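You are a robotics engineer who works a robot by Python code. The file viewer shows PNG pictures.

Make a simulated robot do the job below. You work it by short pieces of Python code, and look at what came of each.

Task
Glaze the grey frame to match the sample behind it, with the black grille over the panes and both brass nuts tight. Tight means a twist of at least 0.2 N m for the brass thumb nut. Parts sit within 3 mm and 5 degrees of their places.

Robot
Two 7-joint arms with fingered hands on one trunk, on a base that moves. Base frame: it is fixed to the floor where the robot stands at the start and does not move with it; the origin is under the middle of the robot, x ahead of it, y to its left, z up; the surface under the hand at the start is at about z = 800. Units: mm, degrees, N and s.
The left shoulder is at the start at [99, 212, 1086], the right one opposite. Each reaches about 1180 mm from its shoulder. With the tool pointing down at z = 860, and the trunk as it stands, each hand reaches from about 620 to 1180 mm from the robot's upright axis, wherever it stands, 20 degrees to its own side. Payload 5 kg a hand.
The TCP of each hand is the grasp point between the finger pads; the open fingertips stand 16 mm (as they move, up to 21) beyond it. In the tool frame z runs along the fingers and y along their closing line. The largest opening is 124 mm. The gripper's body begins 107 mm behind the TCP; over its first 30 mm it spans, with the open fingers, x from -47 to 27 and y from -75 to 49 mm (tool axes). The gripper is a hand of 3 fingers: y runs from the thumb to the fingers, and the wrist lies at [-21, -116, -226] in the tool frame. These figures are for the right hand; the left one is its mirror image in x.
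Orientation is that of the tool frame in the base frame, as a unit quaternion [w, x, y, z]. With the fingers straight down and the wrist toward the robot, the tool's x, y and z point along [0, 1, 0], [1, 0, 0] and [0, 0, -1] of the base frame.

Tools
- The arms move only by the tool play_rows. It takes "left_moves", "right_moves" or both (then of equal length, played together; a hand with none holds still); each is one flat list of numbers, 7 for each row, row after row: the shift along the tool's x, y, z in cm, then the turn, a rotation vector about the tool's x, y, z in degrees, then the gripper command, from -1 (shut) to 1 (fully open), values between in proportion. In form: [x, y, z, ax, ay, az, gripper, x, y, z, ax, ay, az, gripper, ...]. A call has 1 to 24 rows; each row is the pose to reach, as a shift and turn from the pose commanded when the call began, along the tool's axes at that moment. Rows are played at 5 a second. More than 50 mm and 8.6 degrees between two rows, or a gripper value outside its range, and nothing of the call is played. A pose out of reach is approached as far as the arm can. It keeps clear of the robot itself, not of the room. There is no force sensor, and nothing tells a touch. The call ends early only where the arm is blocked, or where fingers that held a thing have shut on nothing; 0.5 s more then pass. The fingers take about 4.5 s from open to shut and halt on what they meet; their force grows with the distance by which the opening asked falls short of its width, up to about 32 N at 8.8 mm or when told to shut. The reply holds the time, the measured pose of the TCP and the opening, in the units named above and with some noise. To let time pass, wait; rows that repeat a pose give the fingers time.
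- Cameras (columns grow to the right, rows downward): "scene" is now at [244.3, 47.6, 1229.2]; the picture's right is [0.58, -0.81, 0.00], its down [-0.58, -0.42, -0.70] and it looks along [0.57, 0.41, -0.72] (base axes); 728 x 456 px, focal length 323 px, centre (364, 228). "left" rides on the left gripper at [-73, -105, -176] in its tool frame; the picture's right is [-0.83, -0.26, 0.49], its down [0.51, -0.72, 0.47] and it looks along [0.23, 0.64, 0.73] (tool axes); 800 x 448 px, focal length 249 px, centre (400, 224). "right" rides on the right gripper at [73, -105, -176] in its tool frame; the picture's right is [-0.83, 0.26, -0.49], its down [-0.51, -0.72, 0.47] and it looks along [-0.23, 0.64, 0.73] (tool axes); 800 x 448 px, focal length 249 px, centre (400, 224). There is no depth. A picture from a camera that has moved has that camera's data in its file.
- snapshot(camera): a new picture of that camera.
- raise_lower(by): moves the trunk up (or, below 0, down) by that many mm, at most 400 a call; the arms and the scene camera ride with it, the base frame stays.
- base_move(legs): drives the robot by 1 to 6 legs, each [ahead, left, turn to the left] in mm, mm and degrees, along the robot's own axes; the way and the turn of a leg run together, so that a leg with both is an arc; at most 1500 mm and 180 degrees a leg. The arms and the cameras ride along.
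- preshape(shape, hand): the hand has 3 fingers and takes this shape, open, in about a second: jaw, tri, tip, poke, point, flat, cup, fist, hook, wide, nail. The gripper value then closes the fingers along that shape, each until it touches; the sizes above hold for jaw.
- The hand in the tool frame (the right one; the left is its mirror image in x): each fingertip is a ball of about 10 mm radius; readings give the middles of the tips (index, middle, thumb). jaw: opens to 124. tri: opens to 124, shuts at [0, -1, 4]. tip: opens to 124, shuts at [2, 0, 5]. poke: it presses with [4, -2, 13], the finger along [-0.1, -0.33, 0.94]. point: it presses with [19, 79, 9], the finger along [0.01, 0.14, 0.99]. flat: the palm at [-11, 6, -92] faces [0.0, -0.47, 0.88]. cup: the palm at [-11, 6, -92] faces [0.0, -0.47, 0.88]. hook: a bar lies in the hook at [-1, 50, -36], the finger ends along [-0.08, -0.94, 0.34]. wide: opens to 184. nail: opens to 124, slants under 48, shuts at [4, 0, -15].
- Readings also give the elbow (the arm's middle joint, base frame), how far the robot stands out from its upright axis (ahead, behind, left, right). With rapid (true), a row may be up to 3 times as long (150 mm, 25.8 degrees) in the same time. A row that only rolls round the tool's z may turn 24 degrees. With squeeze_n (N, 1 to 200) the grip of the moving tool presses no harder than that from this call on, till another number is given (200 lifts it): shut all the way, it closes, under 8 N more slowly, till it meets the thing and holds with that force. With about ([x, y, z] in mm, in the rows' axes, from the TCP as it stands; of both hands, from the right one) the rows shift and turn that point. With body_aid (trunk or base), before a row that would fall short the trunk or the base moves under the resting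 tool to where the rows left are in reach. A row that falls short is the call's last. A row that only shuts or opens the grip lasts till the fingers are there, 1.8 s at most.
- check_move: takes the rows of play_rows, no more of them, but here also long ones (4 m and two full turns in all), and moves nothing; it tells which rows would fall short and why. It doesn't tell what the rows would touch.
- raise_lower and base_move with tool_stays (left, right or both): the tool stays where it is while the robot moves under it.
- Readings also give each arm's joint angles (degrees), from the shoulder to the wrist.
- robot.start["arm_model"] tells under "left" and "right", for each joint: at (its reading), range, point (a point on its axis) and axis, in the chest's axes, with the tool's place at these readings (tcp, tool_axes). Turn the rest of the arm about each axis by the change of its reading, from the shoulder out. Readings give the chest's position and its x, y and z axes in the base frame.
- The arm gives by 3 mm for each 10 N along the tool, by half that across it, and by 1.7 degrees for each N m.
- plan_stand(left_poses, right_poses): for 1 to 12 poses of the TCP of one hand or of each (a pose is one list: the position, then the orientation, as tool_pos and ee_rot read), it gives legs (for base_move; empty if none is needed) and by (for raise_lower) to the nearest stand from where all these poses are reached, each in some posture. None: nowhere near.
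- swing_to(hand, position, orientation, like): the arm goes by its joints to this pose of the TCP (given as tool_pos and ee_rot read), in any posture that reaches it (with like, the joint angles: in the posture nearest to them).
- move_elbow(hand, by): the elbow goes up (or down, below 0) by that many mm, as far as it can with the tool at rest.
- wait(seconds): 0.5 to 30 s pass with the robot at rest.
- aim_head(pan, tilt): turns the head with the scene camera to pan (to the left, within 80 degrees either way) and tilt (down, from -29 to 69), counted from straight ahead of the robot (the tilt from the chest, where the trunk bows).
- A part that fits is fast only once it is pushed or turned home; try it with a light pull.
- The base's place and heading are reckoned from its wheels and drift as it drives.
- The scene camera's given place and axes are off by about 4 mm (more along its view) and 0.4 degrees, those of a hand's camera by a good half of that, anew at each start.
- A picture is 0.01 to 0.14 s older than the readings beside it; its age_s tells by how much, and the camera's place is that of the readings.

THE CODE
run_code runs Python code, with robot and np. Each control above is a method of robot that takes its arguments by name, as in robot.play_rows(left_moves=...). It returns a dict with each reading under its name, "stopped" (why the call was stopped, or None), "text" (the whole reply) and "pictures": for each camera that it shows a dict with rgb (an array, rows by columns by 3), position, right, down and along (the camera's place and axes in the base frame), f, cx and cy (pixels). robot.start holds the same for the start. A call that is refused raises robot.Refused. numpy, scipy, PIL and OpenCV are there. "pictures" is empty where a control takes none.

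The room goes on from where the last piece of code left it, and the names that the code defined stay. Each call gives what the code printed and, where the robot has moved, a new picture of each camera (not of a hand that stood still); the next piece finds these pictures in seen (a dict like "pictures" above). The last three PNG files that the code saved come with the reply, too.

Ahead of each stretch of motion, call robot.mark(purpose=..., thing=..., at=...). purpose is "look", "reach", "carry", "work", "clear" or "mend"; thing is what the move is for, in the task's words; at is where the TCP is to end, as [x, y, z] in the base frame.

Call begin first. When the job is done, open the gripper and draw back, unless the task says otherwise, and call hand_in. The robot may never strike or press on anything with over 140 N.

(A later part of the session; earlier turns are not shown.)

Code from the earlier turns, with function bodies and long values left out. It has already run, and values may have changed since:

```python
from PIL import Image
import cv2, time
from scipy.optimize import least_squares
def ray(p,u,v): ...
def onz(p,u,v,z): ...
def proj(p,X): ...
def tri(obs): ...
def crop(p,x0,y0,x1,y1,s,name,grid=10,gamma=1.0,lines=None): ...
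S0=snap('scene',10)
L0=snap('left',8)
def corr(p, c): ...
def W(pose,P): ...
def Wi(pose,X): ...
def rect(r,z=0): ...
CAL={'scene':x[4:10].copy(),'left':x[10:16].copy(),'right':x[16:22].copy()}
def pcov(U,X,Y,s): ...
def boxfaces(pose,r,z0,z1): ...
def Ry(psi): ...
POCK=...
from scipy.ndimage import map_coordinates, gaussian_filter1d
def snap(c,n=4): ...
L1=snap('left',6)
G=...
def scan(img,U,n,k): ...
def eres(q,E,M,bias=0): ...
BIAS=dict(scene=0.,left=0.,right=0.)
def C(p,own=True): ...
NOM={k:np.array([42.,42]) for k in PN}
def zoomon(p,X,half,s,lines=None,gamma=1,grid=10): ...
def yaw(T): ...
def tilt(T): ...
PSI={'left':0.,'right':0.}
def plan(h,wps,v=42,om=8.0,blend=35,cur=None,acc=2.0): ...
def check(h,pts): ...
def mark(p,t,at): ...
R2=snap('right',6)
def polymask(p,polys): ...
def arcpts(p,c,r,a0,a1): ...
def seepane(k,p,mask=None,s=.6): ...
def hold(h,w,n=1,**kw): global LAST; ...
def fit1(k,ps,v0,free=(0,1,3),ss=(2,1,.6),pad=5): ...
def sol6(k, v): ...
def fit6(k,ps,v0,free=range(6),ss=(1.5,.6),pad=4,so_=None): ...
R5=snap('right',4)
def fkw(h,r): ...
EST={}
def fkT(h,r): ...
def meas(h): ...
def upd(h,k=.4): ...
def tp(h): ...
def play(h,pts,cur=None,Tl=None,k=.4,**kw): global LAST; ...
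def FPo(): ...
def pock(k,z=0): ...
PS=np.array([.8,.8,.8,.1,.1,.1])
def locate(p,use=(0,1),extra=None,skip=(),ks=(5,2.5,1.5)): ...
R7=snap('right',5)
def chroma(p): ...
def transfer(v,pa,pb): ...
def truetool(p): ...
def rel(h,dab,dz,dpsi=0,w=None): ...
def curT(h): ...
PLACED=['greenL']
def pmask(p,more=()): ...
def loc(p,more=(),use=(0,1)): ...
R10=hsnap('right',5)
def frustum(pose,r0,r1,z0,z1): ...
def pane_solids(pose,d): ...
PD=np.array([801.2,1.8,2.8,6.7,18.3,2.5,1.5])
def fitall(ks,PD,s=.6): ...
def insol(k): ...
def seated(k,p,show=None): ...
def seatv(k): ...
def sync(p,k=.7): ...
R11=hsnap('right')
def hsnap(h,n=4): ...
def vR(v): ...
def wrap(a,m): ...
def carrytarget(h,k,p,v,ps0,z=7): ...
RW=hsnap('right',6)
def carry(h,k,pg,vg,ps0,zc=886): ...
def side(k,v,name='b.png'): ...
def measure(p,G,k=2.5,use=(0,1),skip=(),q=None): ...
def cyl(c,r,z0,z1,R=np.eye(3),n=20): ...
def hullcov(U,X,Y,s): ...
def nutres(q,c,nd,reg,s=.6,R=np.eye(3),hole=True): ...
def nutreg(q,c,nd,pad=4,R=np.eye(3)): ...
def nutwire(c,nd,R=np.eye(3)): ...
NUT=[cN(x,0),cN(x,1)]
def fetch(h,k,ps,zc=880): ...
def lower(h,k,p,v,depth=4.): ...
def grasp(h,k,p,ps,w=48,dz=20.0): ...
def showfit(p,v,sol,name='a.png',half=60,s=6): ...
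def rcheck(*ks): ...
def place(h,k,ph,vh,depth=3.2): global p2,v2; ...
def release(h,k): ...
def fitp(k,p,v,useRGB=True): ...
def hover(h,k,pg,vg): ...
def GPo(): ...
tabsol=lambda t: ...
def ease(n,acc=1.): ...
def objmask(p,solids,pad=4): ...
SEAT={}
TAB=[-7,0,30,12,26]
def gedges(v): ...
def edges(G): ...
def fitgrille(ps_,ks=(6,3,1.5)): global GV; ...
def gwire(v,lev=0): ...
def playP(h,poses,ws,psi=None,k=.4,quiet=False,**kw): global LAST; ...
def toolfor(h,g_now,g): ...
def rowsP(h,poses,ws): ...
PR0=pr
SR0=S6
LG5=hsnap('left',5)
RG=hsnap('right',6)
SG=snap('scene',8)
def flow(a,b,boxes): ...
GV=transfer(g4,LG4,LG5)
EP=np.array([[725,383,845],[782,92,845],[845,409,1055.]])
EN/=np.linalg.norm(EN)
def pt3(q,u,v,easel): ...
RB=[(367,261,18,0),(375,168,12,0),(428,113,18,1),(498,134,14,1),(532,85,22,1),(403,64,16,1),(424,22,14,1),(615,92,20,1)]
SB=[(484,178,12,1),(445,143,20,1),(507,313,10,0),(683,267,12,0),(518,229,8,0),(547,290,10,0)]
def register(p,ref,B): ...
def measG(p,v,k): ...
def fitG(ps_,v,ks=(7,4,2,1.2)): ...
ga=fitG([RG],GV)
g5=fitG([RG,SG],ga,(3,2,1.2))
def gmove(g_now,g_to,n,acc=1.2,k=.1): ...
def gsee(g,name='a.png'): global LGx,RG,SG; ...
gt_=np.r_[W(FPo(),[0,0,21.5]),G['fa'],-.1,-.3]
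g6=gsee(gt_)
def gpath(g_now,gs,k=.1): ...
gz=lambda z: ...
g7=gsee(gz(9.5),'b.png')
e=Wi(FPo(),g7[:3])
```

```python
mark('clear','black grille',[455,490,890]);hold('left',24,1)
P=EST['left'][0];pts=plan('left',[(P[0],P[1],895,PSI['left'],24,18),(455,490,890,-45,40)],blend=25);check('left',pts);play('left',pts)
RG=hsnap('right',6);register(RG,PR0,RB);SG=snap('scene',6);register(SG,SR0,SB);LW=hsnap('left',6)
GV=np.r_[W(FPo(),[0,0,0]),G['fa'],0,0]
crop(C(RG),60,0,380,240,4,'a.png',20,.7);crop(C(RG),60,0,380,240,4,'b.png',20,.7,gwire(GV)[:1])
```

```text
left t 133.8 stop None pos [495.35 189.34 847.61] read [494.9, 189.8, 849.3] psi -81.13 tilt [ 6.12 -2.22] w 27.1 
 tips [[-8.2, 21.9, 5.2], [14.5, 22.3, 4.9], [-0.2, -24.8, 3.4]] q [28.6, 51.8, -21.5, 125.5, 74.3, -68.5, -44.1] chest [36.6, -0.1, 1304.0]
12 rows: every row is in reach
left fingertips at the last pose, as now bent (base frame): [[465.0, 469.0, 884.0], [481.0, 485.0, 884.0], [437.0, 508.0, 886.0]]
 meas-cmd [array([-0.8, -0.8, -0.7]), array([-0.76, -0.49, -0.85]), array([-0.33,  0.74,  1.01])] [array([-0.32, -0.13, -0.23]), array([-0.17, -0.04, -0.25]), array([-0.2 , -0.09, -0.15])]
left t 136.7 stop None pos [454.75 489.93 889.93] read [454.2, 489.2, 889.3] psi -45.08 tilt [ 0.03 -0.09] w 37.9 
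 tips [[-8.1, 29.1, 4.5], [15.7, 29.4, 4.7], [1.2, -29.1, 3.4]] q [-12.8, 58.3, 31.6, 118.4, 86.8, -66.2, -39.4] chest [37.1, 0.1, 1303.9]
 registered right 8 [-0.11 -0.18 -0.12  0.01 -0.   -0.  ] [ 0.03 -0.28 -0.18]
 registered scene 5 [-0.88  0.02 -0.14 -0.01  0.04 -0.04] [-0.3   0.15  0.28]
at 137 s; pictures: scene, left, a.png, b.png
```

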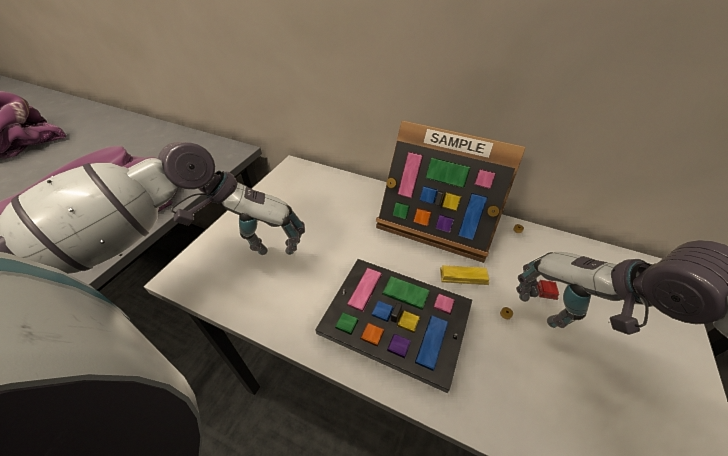

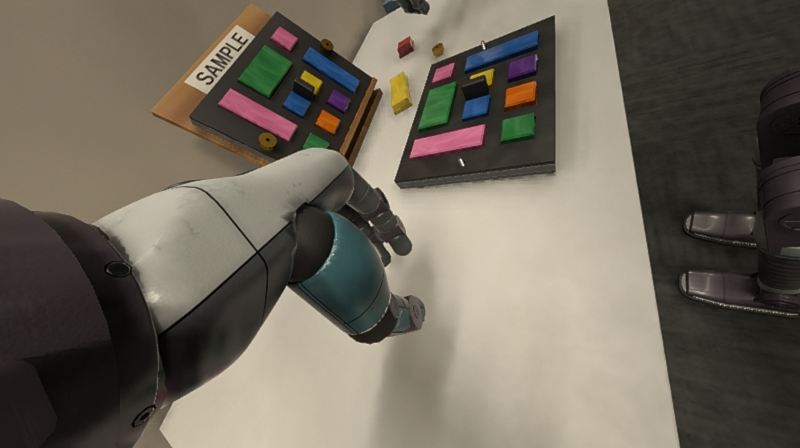

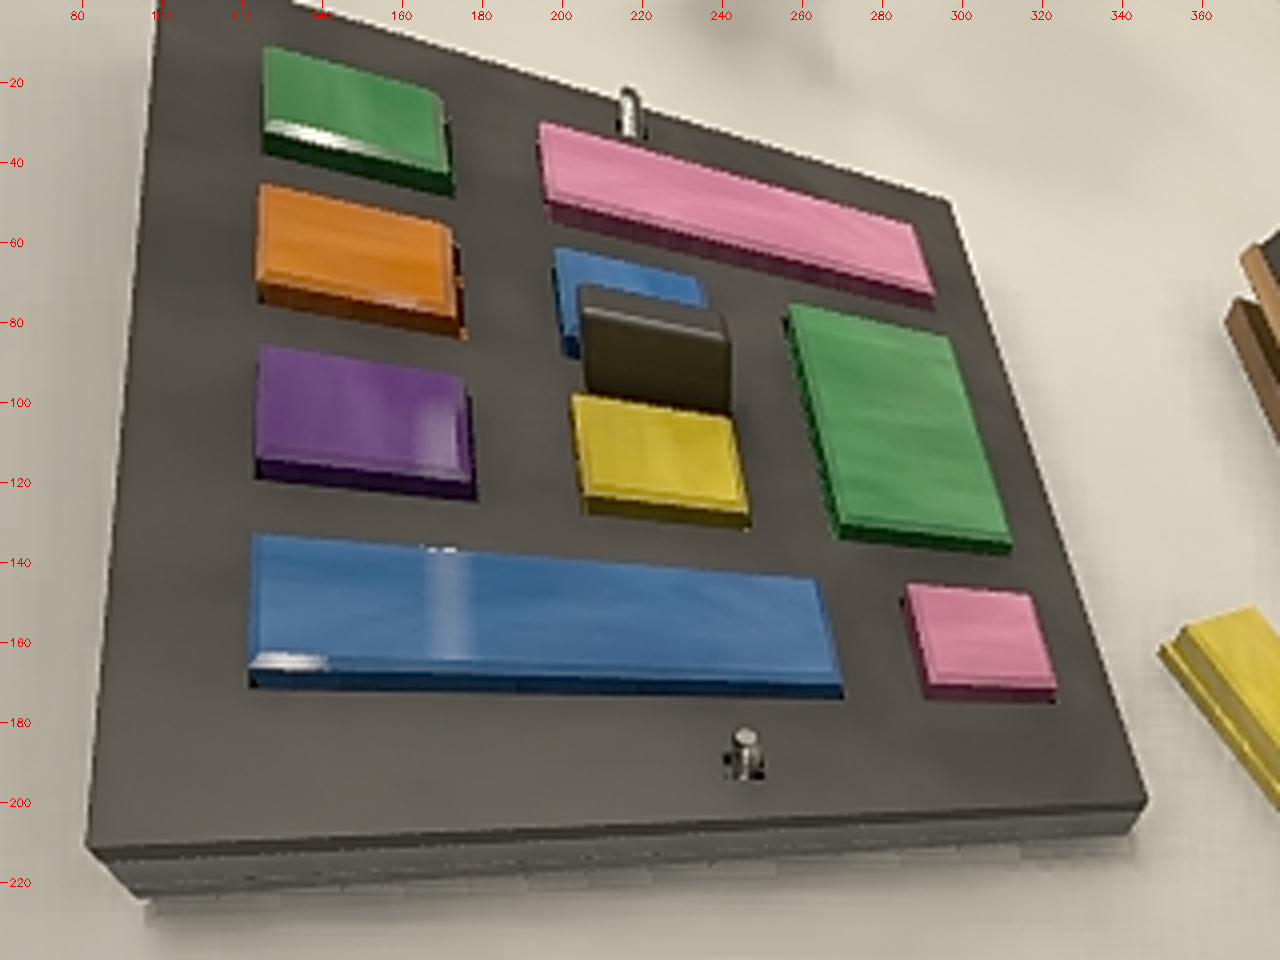

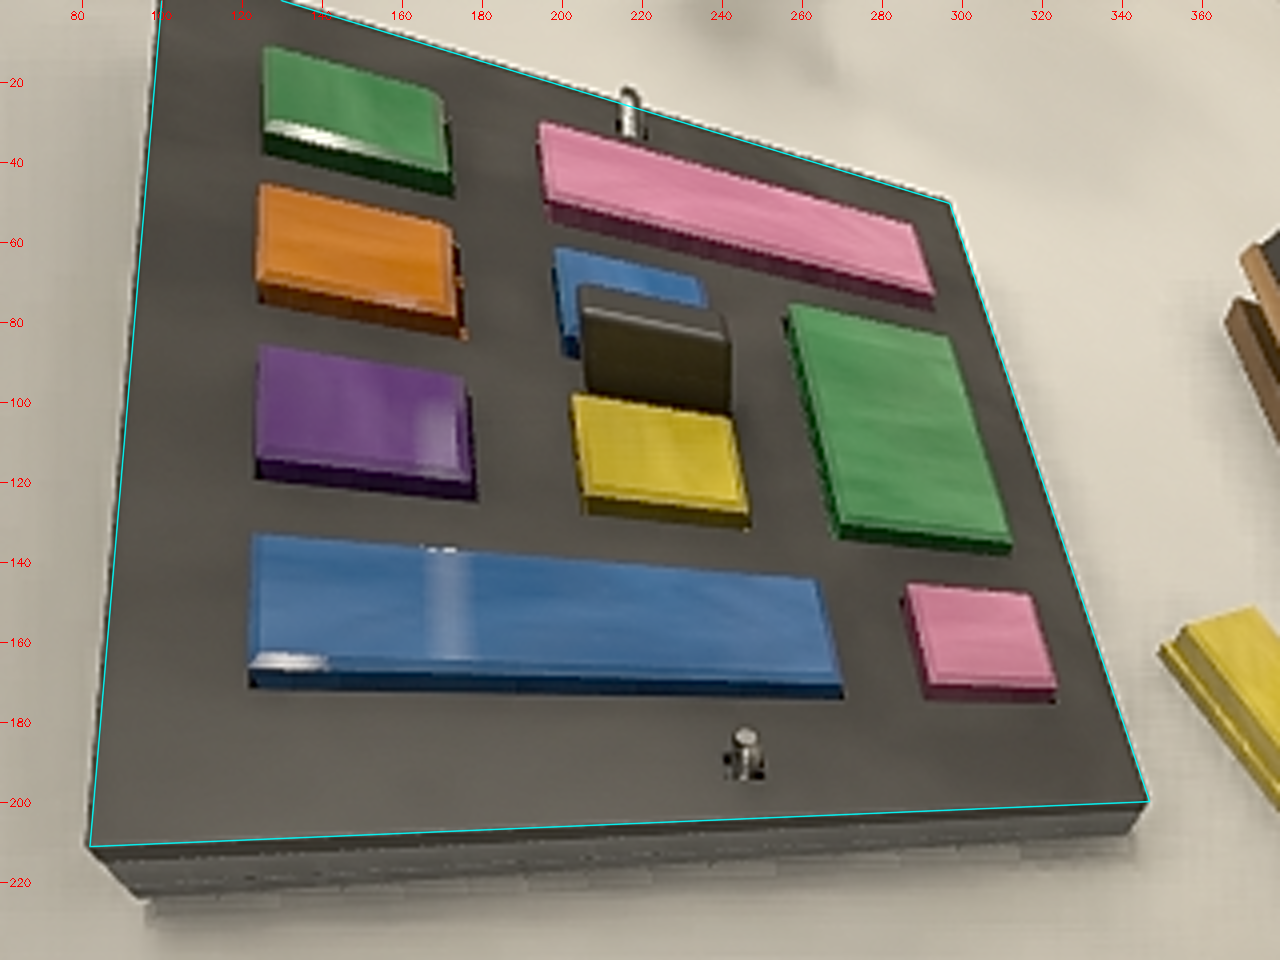

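```python
def nutres(q,c,nd,reg,s=.6,R=np.eye(3),collar=True):
    r,h,rh,h0,rc=nd;X,Y,I=reg;B,T=cyl(c,r,h0,h,R);a=hullcov(proj(q,np.vstack([B,T])),X,Y,s);t=np.minimum(pcov(proj(q,T),X,Y,s),a);o=pcov(proj(q,cyl(c,rh,0,h,R)[1]),X,Y,s)
    cl_=hullcov(proj(q,np.vstack(cyl(c,rc,0,h0,R))),X,Y,s)*(1-a)*collar
    xs=(X-X.mean())/X.std();ys=(Y-Y.mean())/Y.std();A=np.stack([1-a,(1-a)*xs,(1-a)*ys,a,t,o,(a-t)*xs,(a-t)*ys,cl_],1)
    co=np.linalg.solve(A.T@A+.3*np.eye(9),A.T@I);return (A@co-I).ravel()
def nutwire(c,nd,R=np.eye(3)):return [np.vstack([f,f[:1]]) for f in cyl(c,nd[0],nd[3] if len(nd)>3 else 0,nd[1],R)+cyl(c,nd[2],0,nd[1],R)[1:]]
NV=[RW,RG,R7,S0,L1,L0];x=np.array([658.2,-2.1,12.3,15,3.,4,8.])
for s in(1,.6):
    qs=[C(p) for p in NV];rg=[nutreg(q,np.r_[x[:2],PD[0]],x[2:],4) for q in qs]
    x=least_squares(lambda x:np.concatenate([nutres(q,np.r_[x[:2],PD[0]],x[2:],g,s) for q,g in zip(qs,rg)]),x,loss='soft_l1',f_scale=6).x
print(x);ND=x[2:].copy();NUT[0]=np.r_[x[:2],PD[0]]
# sample nut from the close pictures
print(tri([(C(R7),577,147.5),(C(R10),565.5,151),(C(R11),596,132.5),(C(RW),497.5,134.5),(C(S0),517.7,135.2)]))
a=crop(R2,0,165,110,275,5,None,20,.6);b=crop(R5,0,0,220,220,2.5,None,20,.6) if False else cv2.resize(crop(R5,0,0,220,220,3,None,20,.6),(550,550));c=zoomon(R7,NUT[0]+[0,0,7],25,11,nutwire(NUT[0],ND))
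Image.fromarray(np.hstack([a,b,c])).save('a.png')
# tops of the panes as they now lie
def topsol(k):
    def so_(w):
        R=vR(w);la,lb=NOM[k]-PD[1];d=np.r_[la,lb,PD[2:]];d[3]=7.2+G['gt']-1.;return [[((f@R.T)+w[:3],R@n) for f,n in pane_solids([0,0,0,0],d)[1]]]
    return so_
for k in PLACED:
    ps_=[]
    for p in(RG,SG):
        q=chroma(p);m=objmask(p,[boxfaces(np.r_[GV[:2],GV[2]+G['gt'],GV[3]],TAB[:4],0,TAB[4])],1)*(k=='blue')
        for j in PLACED:
            if j!=k:m=m|objmask(p,topsol(j)(seatv(j)),1)
        q['mask']=m;ps_.append(q)
    v,_=fit6(k,ps_,seatv(k)+[0,0,.3,0,0,0],(0,1,3),(.9,),2,topsol(k));SEAT[k]=v;print(k,Wi(FPo(),v[:3])-np.r_[np.array(POCK[k][:2])*G['sc'],0],round(wrap(v[3]-G['fa'],90),2))
```

```text
[657.69  -1.84  12.15  14.8    2.82   1.73  18.05]
(array([802.37, 119.49, 943.4 ]), [array([0.1, 0.2]), array([-0.5, -0.3]), array([-0.4,  0.3]), array([0.2, 0.1]), array([ 0.2, -0.4])])
greenL [ 0.19  0.36 -6.9 ] -0.07
purple [-0.2  -0.28 -6.9 ] -0.04
blueL [-0.62 -0.46 -6.9 ] -0.03
pink [ 0.39  0.8  -6.9 ] -0.4
yellow [-0.56 -0.27 -6.9 ] 0.27
blue [-0.56  2.19 -6.9 ] -0.16
orange [-0.61  0.44 -6.9 ] -0.13
pinkL [-0.67  1.96 -6.9 ] 0.09
green [-0.28  2.02 -6.9 ] 0.81
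at 137 s; pictures: a.png
```

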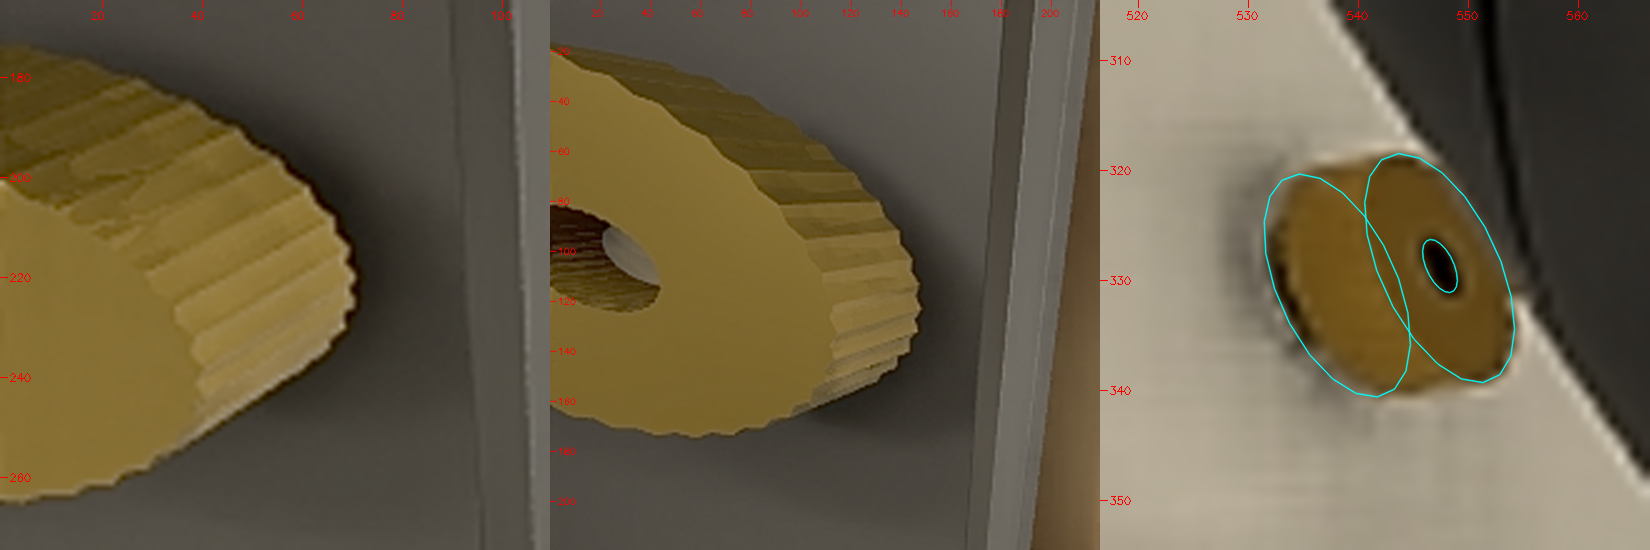

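```python
def holepos(p,X):
    u=proj(C(p),X);g=p['rgb'].mean(-1)
    for it in range(3):
        x0,y0=np.round(u).astype(int);Y,Xx=np.mgrid[y0-6:y0+7,x0-6:x0+7];I=g[Y,Xx];m=np.hypot(Xx-u[0],Y-u[1])<5.5;bg=np.percentile(I[m],65);w=np.clip(bg*.8-I,0,bg*.5)*m;u=np.array([(w*Xx).sum(),(w*Y).sum()])/w.sum()
    return u
print(tri([(C(p),*holepos(p,NUT[0]+[0,0,15])) for p in(RW,RG,R7,S0,L1)]),PD[0])
x=np.array([658.2,-2.1,12.3,15,4.]);qs=[C(chroma(p)) for p in(RW,RG,R7,S0,L1)];nd=lambda x:[x[2],x[3],2.85,x[4],7]
rg=[nutreg(q,np.r_[x[:2],PD[0]],nd(x),4) for q in qs]
x=least_squares(lambda x:np.concatenate([nutres(q,np.r_[x[:2],PD[0]],nd(x),g,.9,collar=False) for q,g in zip(qs,rg)]),x,loss='soft_l1',f_scale=6).x;print(x)
ND=np.array(nd(x));NUT[0]=np.r_[x[:2],PD[0]]
def loc2(p,extra=None,ks=(4,2,1.3),verbose=True):
    E=edges(G);p.setdefault('d',np.zeros(6));m0=p.get('mask',np.zeros(p['rgb'].shape[:2],np.uint8));p['mask']=m0 if extra is None else m0|extra
    sk=[(i,k) for i in(0,1) for k in POCK]
    for k in ks:
        M=measure(p,G,k,(0,1),sk);M=M[((M[:,0]==1)&(M[:,2]==0))|((M[:,0]==0)&(M[:,2]==1))];p['M2']=M
        def f(d):
            e=eres(corr(p,CAL[p['cam']]+d),E,M,BIAS[p['cam']]);c=k/4;return np.r_[np.sign(e)*np.sqrt(np.log1p((e/c)**2))*c/1.0,d/PS]
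        p['d']=least_squares(f,p['d']).x
    p['mask']=m0
    if verbose:print(' located2',p['cam'],np.bincount(M[:,3].astype(int),minlength=4),np.median(abs(eres(C(p),E,M,BIAS[p['cam']]))).round(2),p['d'])
d0=RG['d'].copy();loc2(RG);print(RG['d']-d0);RG['d']=d0;loc2(LW);sync(RG)
NC={'right':np.array([-3.2,.3,0]),'left':np.array([3.4,.3,0])}
ps=110;t=np.r_[NUT[0][:2],846]-Ry(ps)@NC['right'];pts=plan('right',[(t[0],t[1],872,ps-8,38),(*t,ps,38,18)],blend=20);check('right',pts)
mark('reach','brass nut',t-[0,0,27]);play('right',pts)
RN=hsnap('right',5);loc2(RN)
def fitnut(p,c,R=np.eye(3),ss=(1.5,.8),free=(0,1)):
    q=C(chroma(p));q2=C(p);c=np.array(c,float);free=list(free)
    for s in ss:
        g=nutreg(q,c,ND,4,R)
        def f(y):w=c.copy();w[free]=y;return nutres(q,w,ND,g,s,R,False)
        c[free]=least_squares(f,c[free],loss='soft_l1',f_scale=6).x
    return c
c=fitnut(RN,NUT[0]);print(c,onz(C(RN),*holepos(RN,c+[0,0,ND[1]]),PD[0]+ND[1]),truetool(RN)[0])
def shownut(p,c,name='a.png',R=np.eye(3),extra=[]):Image.fromarray(np.hstack([zoomon(p,c+[0,0,8],40,8,nutwire(c,ND,R)+extra if w else None,.7,20) for w in(0,1)])).save(name)
shownut(RN,c)
```

```text
(array([657.6,  -1.9, 815.7]), [array([0., 0.]), array([-0.1,  0. ]), array([-0.1, -0.1]), array([ 0., -0.]), array([ 0.1, -0. ])]) 800.8437538993559
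[657.66  -1.86  11.86  14.65   3.35]
 located2 right [40 40 40 39] 0.13 [ 0.65  0.94  0.56 -0.01  0.07  0.02]
[ 0.16  0.57  0.55 -0.03 -0.   -0.01]
 located2 left [40 39  0 35] 0.08 [-0.42  0.49 -0.   -0.04 -0.05 -0.03]
9 rows: every row is in reach
right fingertips at the last pose, as now bent (base frame): [[634.0, 25.0, 842.0], [658.0, 33.0, 843.0], [664.0, -32.0, 843.0]]
 meas-cmd [array([-0.55,  1.63,  0.8 ]), array([0.17, 1.52, 0.58]), array([-2.44,  1.64,  0.11])] [array([ 0.36, -0.05,  0.04]), array([ 0.35, -0.04,  0.14]), array([0.38, 0.03, 0.03])]
right t 138.8 stop None pos [654.38  -2.59 846.2 ] read [654.2, -1.6, 846.8] psi 110.03 tilt [0.01 0.15] w 39.1 
 tips [[9.0, 28.2, 4.8], [-16.1, 29.1, 4.1], [0.0, -30.7, 3.1]] q [95.3, 34.0, -93.8, 89.9, 110.8, -57.3, -66.1] chest [37.1, 0.3, 1304.1]
 located2 right [14 40 40 39] 0.14 [-0.79  1.86 -0.24 -0.08  0.   -0.03]
[658.65  -2.97 800.84] [658.84  -3.01 815.49] [655.95  -3.38 845.41]
at 139 s; pictures: scene, right, a.png
```

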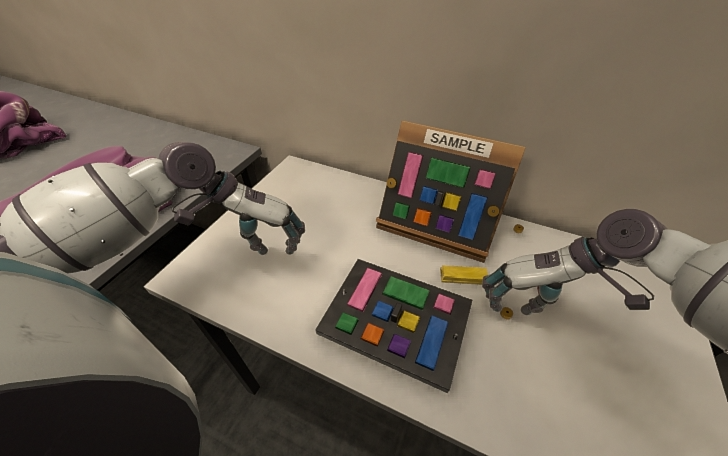

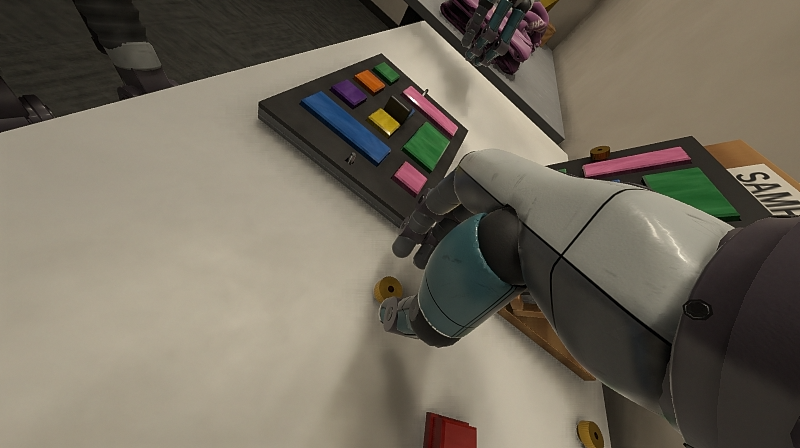

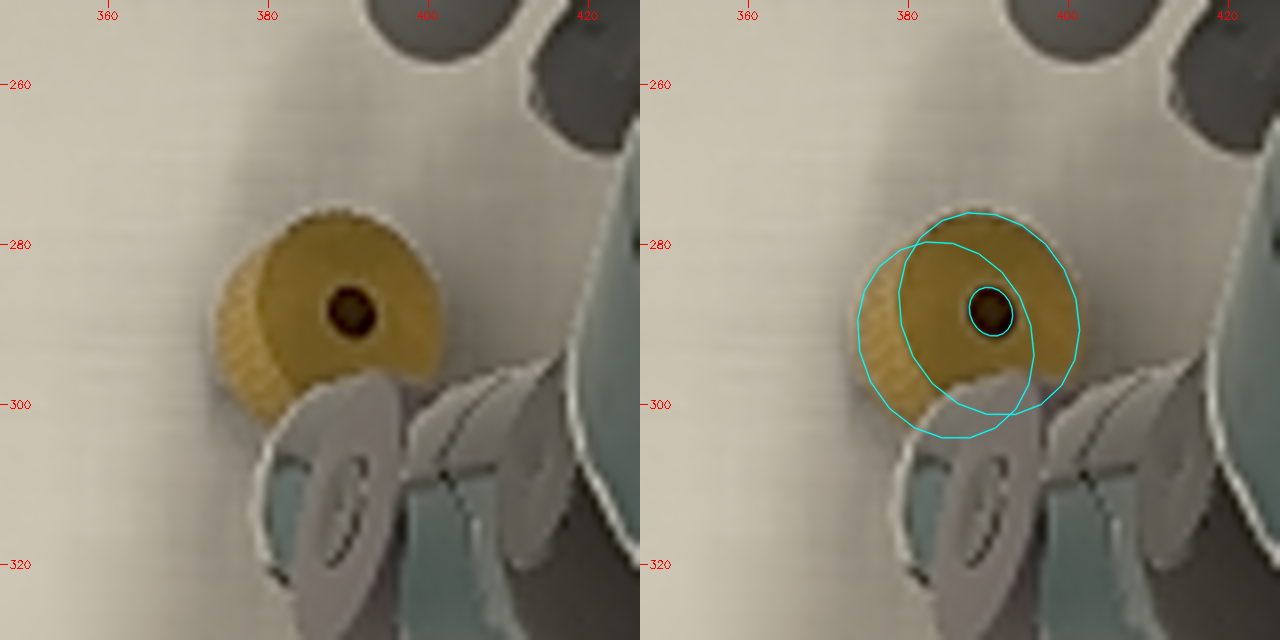

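```python
P,T=truetool(RN);EST['right']=(EST['right'][0]*.4+.6*(P+NUT[0]-c+[0,0,.4]),EST['right'][1]);print(EST['right'][0])
t=np.r_[NUT[0][:2],PD[0]+17.8]-Ry(ps)@NC['right'];mark('reach','brass nut',t);play('right',plan('right',[(*t,ps,38)],v=12,acc=1.2));hold('right',0,1,squeeze_n=8)
RN2=hsnap('right',5);loc2(RN2);u=holepos(RN2,NUT[0]+[0,0,15]);c2=onz(C(RN2),*u,PD[0]+14.85)-[0,0,14.85];P,T=truetool(RN2);print(u,c2,T.T@(c2-P));shownut(RN2,c2)
for p in(RG,SG,LW,RN):
    M=measure(p,G,2,(0,1),[(i,k) for i in(0,1) for k in POCK]);e=eres(C(p),edges(G),M,BIAS[p['cam']])
    print(p['cam'],[(tuple(k.astype(int).tolist()),int(m.sum()),float(np.median(e[m]).round(2))) for k in np.unique(M[:,[0,2,3]],axis=0) for m in[(M[:,[0,2,3]]==k).all(1)]])
crop(C(RN),245,40,485,240,6,'b.png',20,.7,gwire(GV)[:1]+nutwire(W(FPo(),[0,-127.2,0]),[2,17,2])[1:]+nutwire(W(FPo(),[0,127.2,0]),[2,17,2])[1:]+[edges(G)[0,0,1]])
```

```text
[654.73  -2.4  845.97]
 meas-cmd [array([-1.55,  1.53, -0.74]), array([0.09, 0.35, 0.52]), array([-2.37,  0.54,  0.55])] [array([-0.11, -0.02, -0.08]), array([-0.04, -0.1 ,  0.03]), array([-0.13,  0.02,  0.09])]
right t 140.1 stop None pos [654.24  -2.91 818.69] read [653.2, -1.7, 817.9] psi 110.01 tilt [ 0.01 -0.04] w 39.1 
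 tips [[9.0, 28.2, 4.8], [-16.1, 29.1, 4.1], [0.0, -30.7, 3.1]] q [93.3, 33.2, -93.9, 88.1, 109.6, -56.8, -67.3] chest [36.8, 0.3, 1304.2]
right t 141.9 stop None pos [654.24  -2.91 818.69] read [653.3, -1.9, 817.8] psi 110.01 tilt [ 0.01 -0.04] w 19.2 
 tips [[8.7, 16.5, 3.7], [-15.9, 17.7, 4.2], [-0.2, -18.3, 2.8]] q [93.3, 33.2, -93.9, 88.1, 109.6, -56.7, -67.3] chest [36.9, 0.2, 1304.2]
 located2 right [17 40 40 37] 0.13 [-0.89  1.62 -0.09 -0.06 -0.01 -0.02]
[406.6  277.89] [658.33  -2.39 800.84] [-3.28  1.2  17.1 ]
right [((0, 0, 0), 40, 1.81), ((0, 1, 1), 40, -0.92), ((1, 0, 0), 40, 0.11), ((1, 0, 2), 40, 1.13), ((1, 0, 3), 40, 0.65), ((1, 1, 1), 40, 0.25)]
scene [((0, 0, 0), 40, 1.25), ((0, 0, 1), 40, 0.37), ((0, 0, 2), 22, 1.28), ((0, 0, 3), 37, 0.72), ((0, 1, 2), 40, -0.26), ((1, 0, 0), 40, 0.06), ((1, 0, 1), 40, 0.16), ((1, 0, 3), 37, 0.01)]
left [((0, 0, 0), 39, 1.86), ((0, 1, 3), 38, -0.05), ((1, 0, 0), 40, -0.03), ((1, 0, 1), 40, -0.0), ((1, 1, 2), 40, 0.23), ((1, 1, 3), 40, 0.16)]
right [((0, 0, 0), 13, 0.8), ((0, 0, 2), 2, 0.56), ((0, 1, 1), 40, -0.24), ((1, 0, 0), 14, 0.07), ((1, 0, 2), 40, 0.05), ((1, 0, 3), 39, -0.16), ((1, 1, 1), 40, 1.14)]
at 142 s; pictures: scene, right, a.png, b.png
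```

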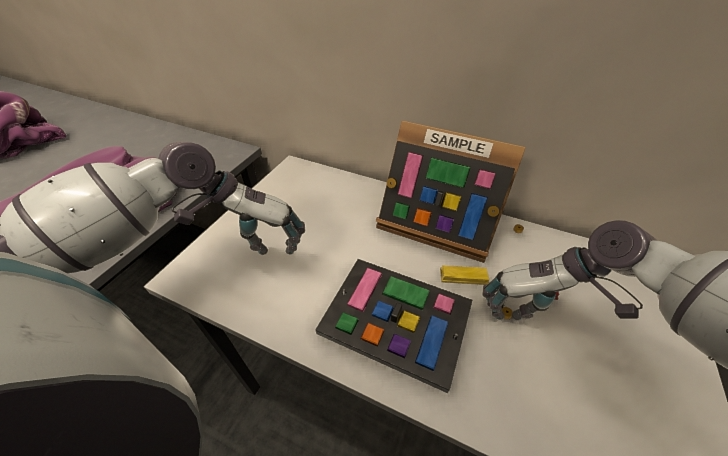

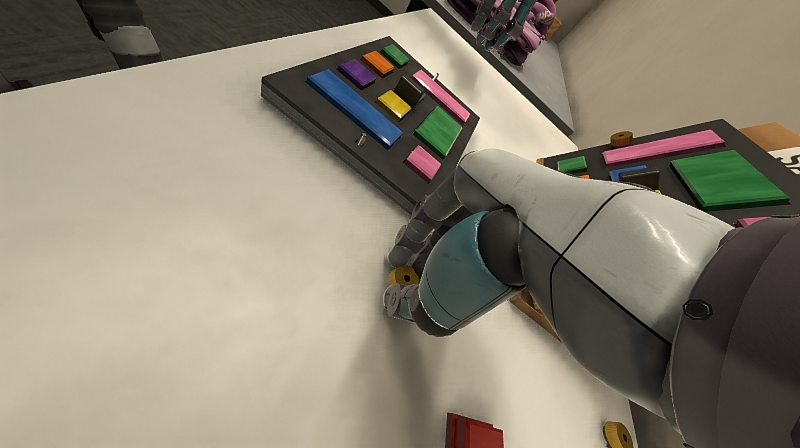

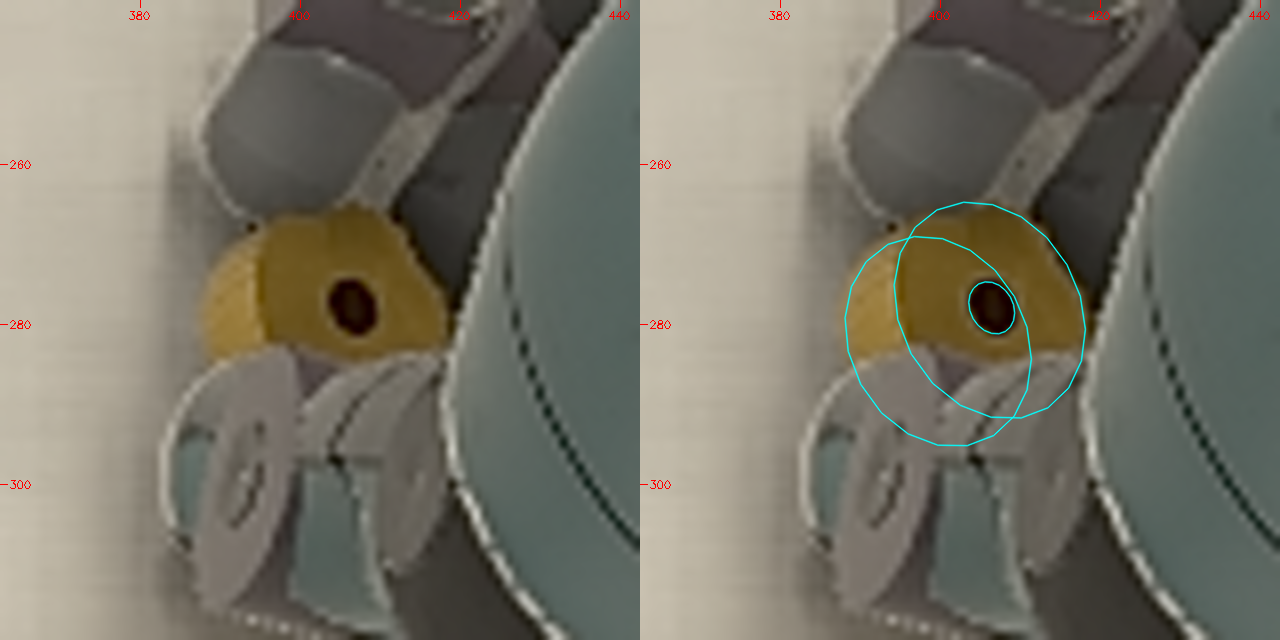

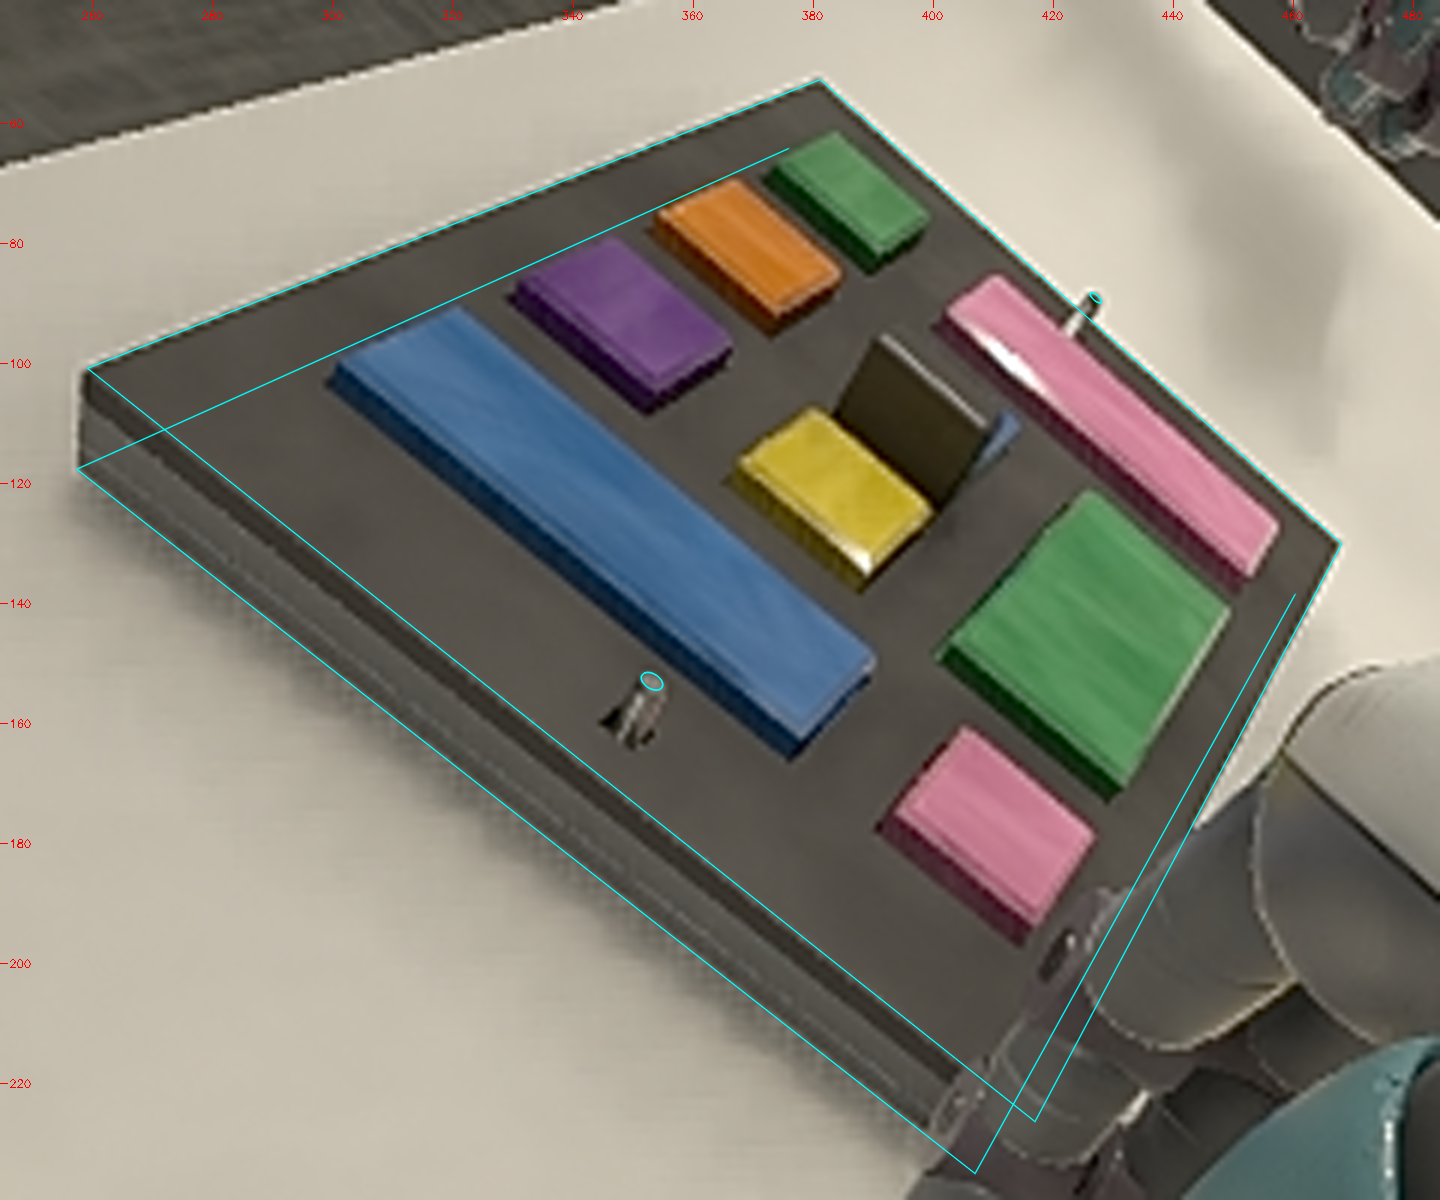

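```python
CF=dict(bot=15.9)
def E2():
    g=dict(G);g['thk']=CF['bot'];return edges(g),g
def meas2(p,k):
    E,g=E2();M=measure(p,g,k,(0,1),[(i,j) for i in(0,1) for j in POCK]);M=M[((M[:,0]==1)&(M[:,2]==0))|((M[:,0]==0)&(M[:,2]==1))]
    Mg=measG(p,GV,min(k,1.5));Mg=Mg[(Mg[:,1]==0)&~np.isin(Mg[:,3],M[M[:,0]==1,3])];return np.vstack([M,Mg])
pics=[RG,SG,RN,LW];d0=[RG['d'].copy(),SG['d'].copy(),np.zeros(6),np.zeros(6)];sg_=[PS*.25,PS*.5,PS,PS];NH=np.array([657.6,-1.9,815.7]);hp=[holepos(p,NH) for p in pics]
for it in range(2):
    Ms=[meas2(p,2) for p in pics]
    def f(x):
        GV[:4]=x[:4];CF['bot']=x[4];E,_=E2();res=[[(x[2]-G['fz'])/.2]]
        for i,p in enumerate(pics):
            d=x[5+6*i:11+6*i];q=corr(p,CAL[p['cam']]+d);e=eres(q,E,Ms[i],BIAS[p['cam']]);res+=[np.sign(e)*np.sqrt(np.log1p((e/.4)**2))*.4,(d-d0[i])/sg_[i],(proj(q,NH)-hp[i])/(.15 if i in(0,2) else 5)]
        return np.concatenate(res)
    x=least_squares(f,np.r_[GV[:4],CF['bot'],np.ravel([p['d'] for p in pics])]).x;f(x)
    for i,p in enumerate(pics):p['d']=x[5+6*i:11+6*i].copy()
print(Wi(FPo(),GV[:3]),GV[3]-G['fa'],CF,x[5:].reshape(4,6))
def loc2(p,extra=None,ks=(4,2,1.3),verbose=True):
    E,_=E2();p.setdefault('d',np.zeros(6));m0=p.get('mask',np.zeros(p['rgb'].shape[:2],np.uint8));p['mask']=m0 if extra is None else m0|extra
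    for k in ks:
        M=meas2(p,k);p['M2']=M
        def f(d):
            e=eres(corr(p,CAL[p['cam']]+d),E,M,BIAS[p['cam']]);c=k/4;return np.r_[np.sign(e)*np.sqrt(np.log1p((e/c)**2))*c/1.0,d/PS]
        p['d']=least_squares(f,p['d']).x
    p['mask']=m0
    if verbose:print(' located2',p['cam'],np.bincount(M[:,3].astype(int),minlength=4),np.median(abs(eres(C(p),E,M,BIAS[p['cam']]))).round(2),p['d'])
loc2(RN2);u2=holepos(RN2,NUT[0]+[0,0,15]);c2=onz(C(RN2),*u2,815.7);P,T=truetool(RN2);HOFF=T.T@(c2-P);print(c2,P,HOFF);sync(RN2)
ST=[W(FPo(),[-.1,-127.25,17]),W(FPo(),[-.1,127.25,17])];ZG=G['fz']+G['gt']
t=ST[0]+[0,0,4+15]-Ry(191)@HOFF;P=EST['right'][0]
pts=plan('right',[(P[0],P[1],872,110,0,12),(t[0],t[1],872,191,0,30),(*t,191,0,12)],blend=15);check('right',pts)
print(robot.check_move(right_moves=rowsP('right',[(p[:3],Ry(p[3])) for p in pts[1::3]]+[(t-[0,0,10],Ry(a)) for a in range(191,-50,-20)],[0]*30))['text'])
```

```text
[-0.5  -0.25  0.31] 0.010472264669441955 {'bot': np.float64(15.03972521131201)} [[ 0.37  0.35  0.15  0.    0.07  0.02]
 [-1.01  0.37  0.45 -0.01  0.06 -0.04]
 [-0.89  0.51  0.83 -0.07 -0.01 -0.01]
 [-0.15 -0.45  0.29 -0.04 -0.02 -0.04]]
 located2 right [16 80 40 36] 0.07 [-0.44  0.43  0.51 -0.07 -0.06 -0.01]
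[657.72  -1.1  815.7 ] [654.95  -3.49 818.18] [-3.41  1.3   2.48]
17 rows: every row is in reach
right fingertips at the last pose, as now bent (base frame): [[518.0, 53.0, 853.0], [511.0, 77.0, 853.0], [550.0, 68.0, 854.0]]
every row is in reach
right fingertips at the last pose, as now bent (base frame): [[549.0, 58.0, 843.0], [532.0, 41.0, 843.0], [520.0, 78.0, 844.0]]
at 142 s; pictures: scene
```

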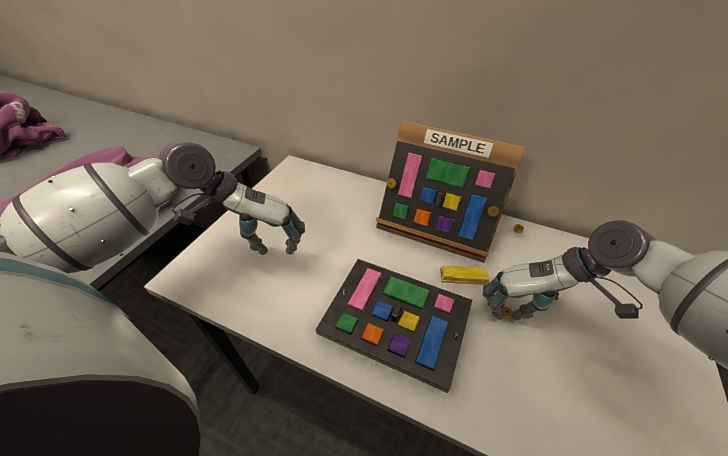

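```python
mark('carry','brass nut',t-[0,0,6]);play('right',pts)
def nutsee(h,i,name='a.png'):
    p=hsnap(h,5);loc2(p);P,T=truetool(p);X=P+T@HOFF;u=holepos(p,X);q=C(p);d=ray(q,*u);X=q['position']+d*((X-q['position'])@T[:,2])/(d@T[:,2])
    print(' hole px',u,'in tool',T.T@(X-P),'top rel stud tip',Wi(FPo(),X)-Wi(FPo(),ST[i]),'tool',P,tilt(T),round(yaw(T),2));shownut(p,X-T@[0,0,-14.8],name,extra=nutwire(ST[i]-[0,0,17],[2,17,2])[1:]);return p,X
RN3,X3=nutsee('right',0)
Lx=hsnap('left',6);Lx['d']=LW['d'].copy();loc2(Lx);Sx=snap('scene',6);register(Sx,SR0,SB)
ex=nutwire(X3-[0,0,14.8],ND)+nutwire(ST[0]-[0,0,17],[2,17,2])[1:]
Image.fromarray(np.hstack([zoomon(p,X3,25,8,ex if w else None,.7) for p in(Lx,Sx) for w in(0,1)])).save('b.png')
```

```text
meas-cmd [array([-0.72, -0.89,  1.47]), array([ 0.13, -0.6 ,  0.56]), array([-0.98,  1.29,  0.88])] [array([-0.16, -0.02,  0.12]), array([-0.16,  0.02,  0.06]), array([-0.16, -0.02,  0.08])]
right t 145.6 stop None pos [533.01  64.16 856.52] read [532.5, 63.3, 857.6] psi -168.96 tilt [ 0.   -0.06] w 18.6 
 tips [[8.7, 16.5, 3.7], [-15.9, 17.7, 4.2], [-0.1, -18.8, 3.0]] q [97.9, 15.2, -98.3, 90.0, 109.9, -94.6, -116.0] chest [37.0, -0.2, 1304.2]
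 located2 right [ 0 22  0 38] 0.12 [-0.18  0.42  0.54 -0.   -0.05  0.05]
 hole px [406.49 277.2 ] in tool [-3.14  1.84  2.48] top rel stud tip [-0.47 -0.9  18.75] tool [533.41  63.6  855.89] [ 0.01 -0.22] -168.95
 located2 left [40 39  0 76] 0.12 [ 0.32 -0.9   0.44 -0.03  0.03  0.05]
 registered scene 1 [-0.07 -0.01  0.01  0.   -0.02 -0.  ] [ 0.17 -0.73  0.6 ]
at 146 s; pictures: scene, right, a.png, b.png
```

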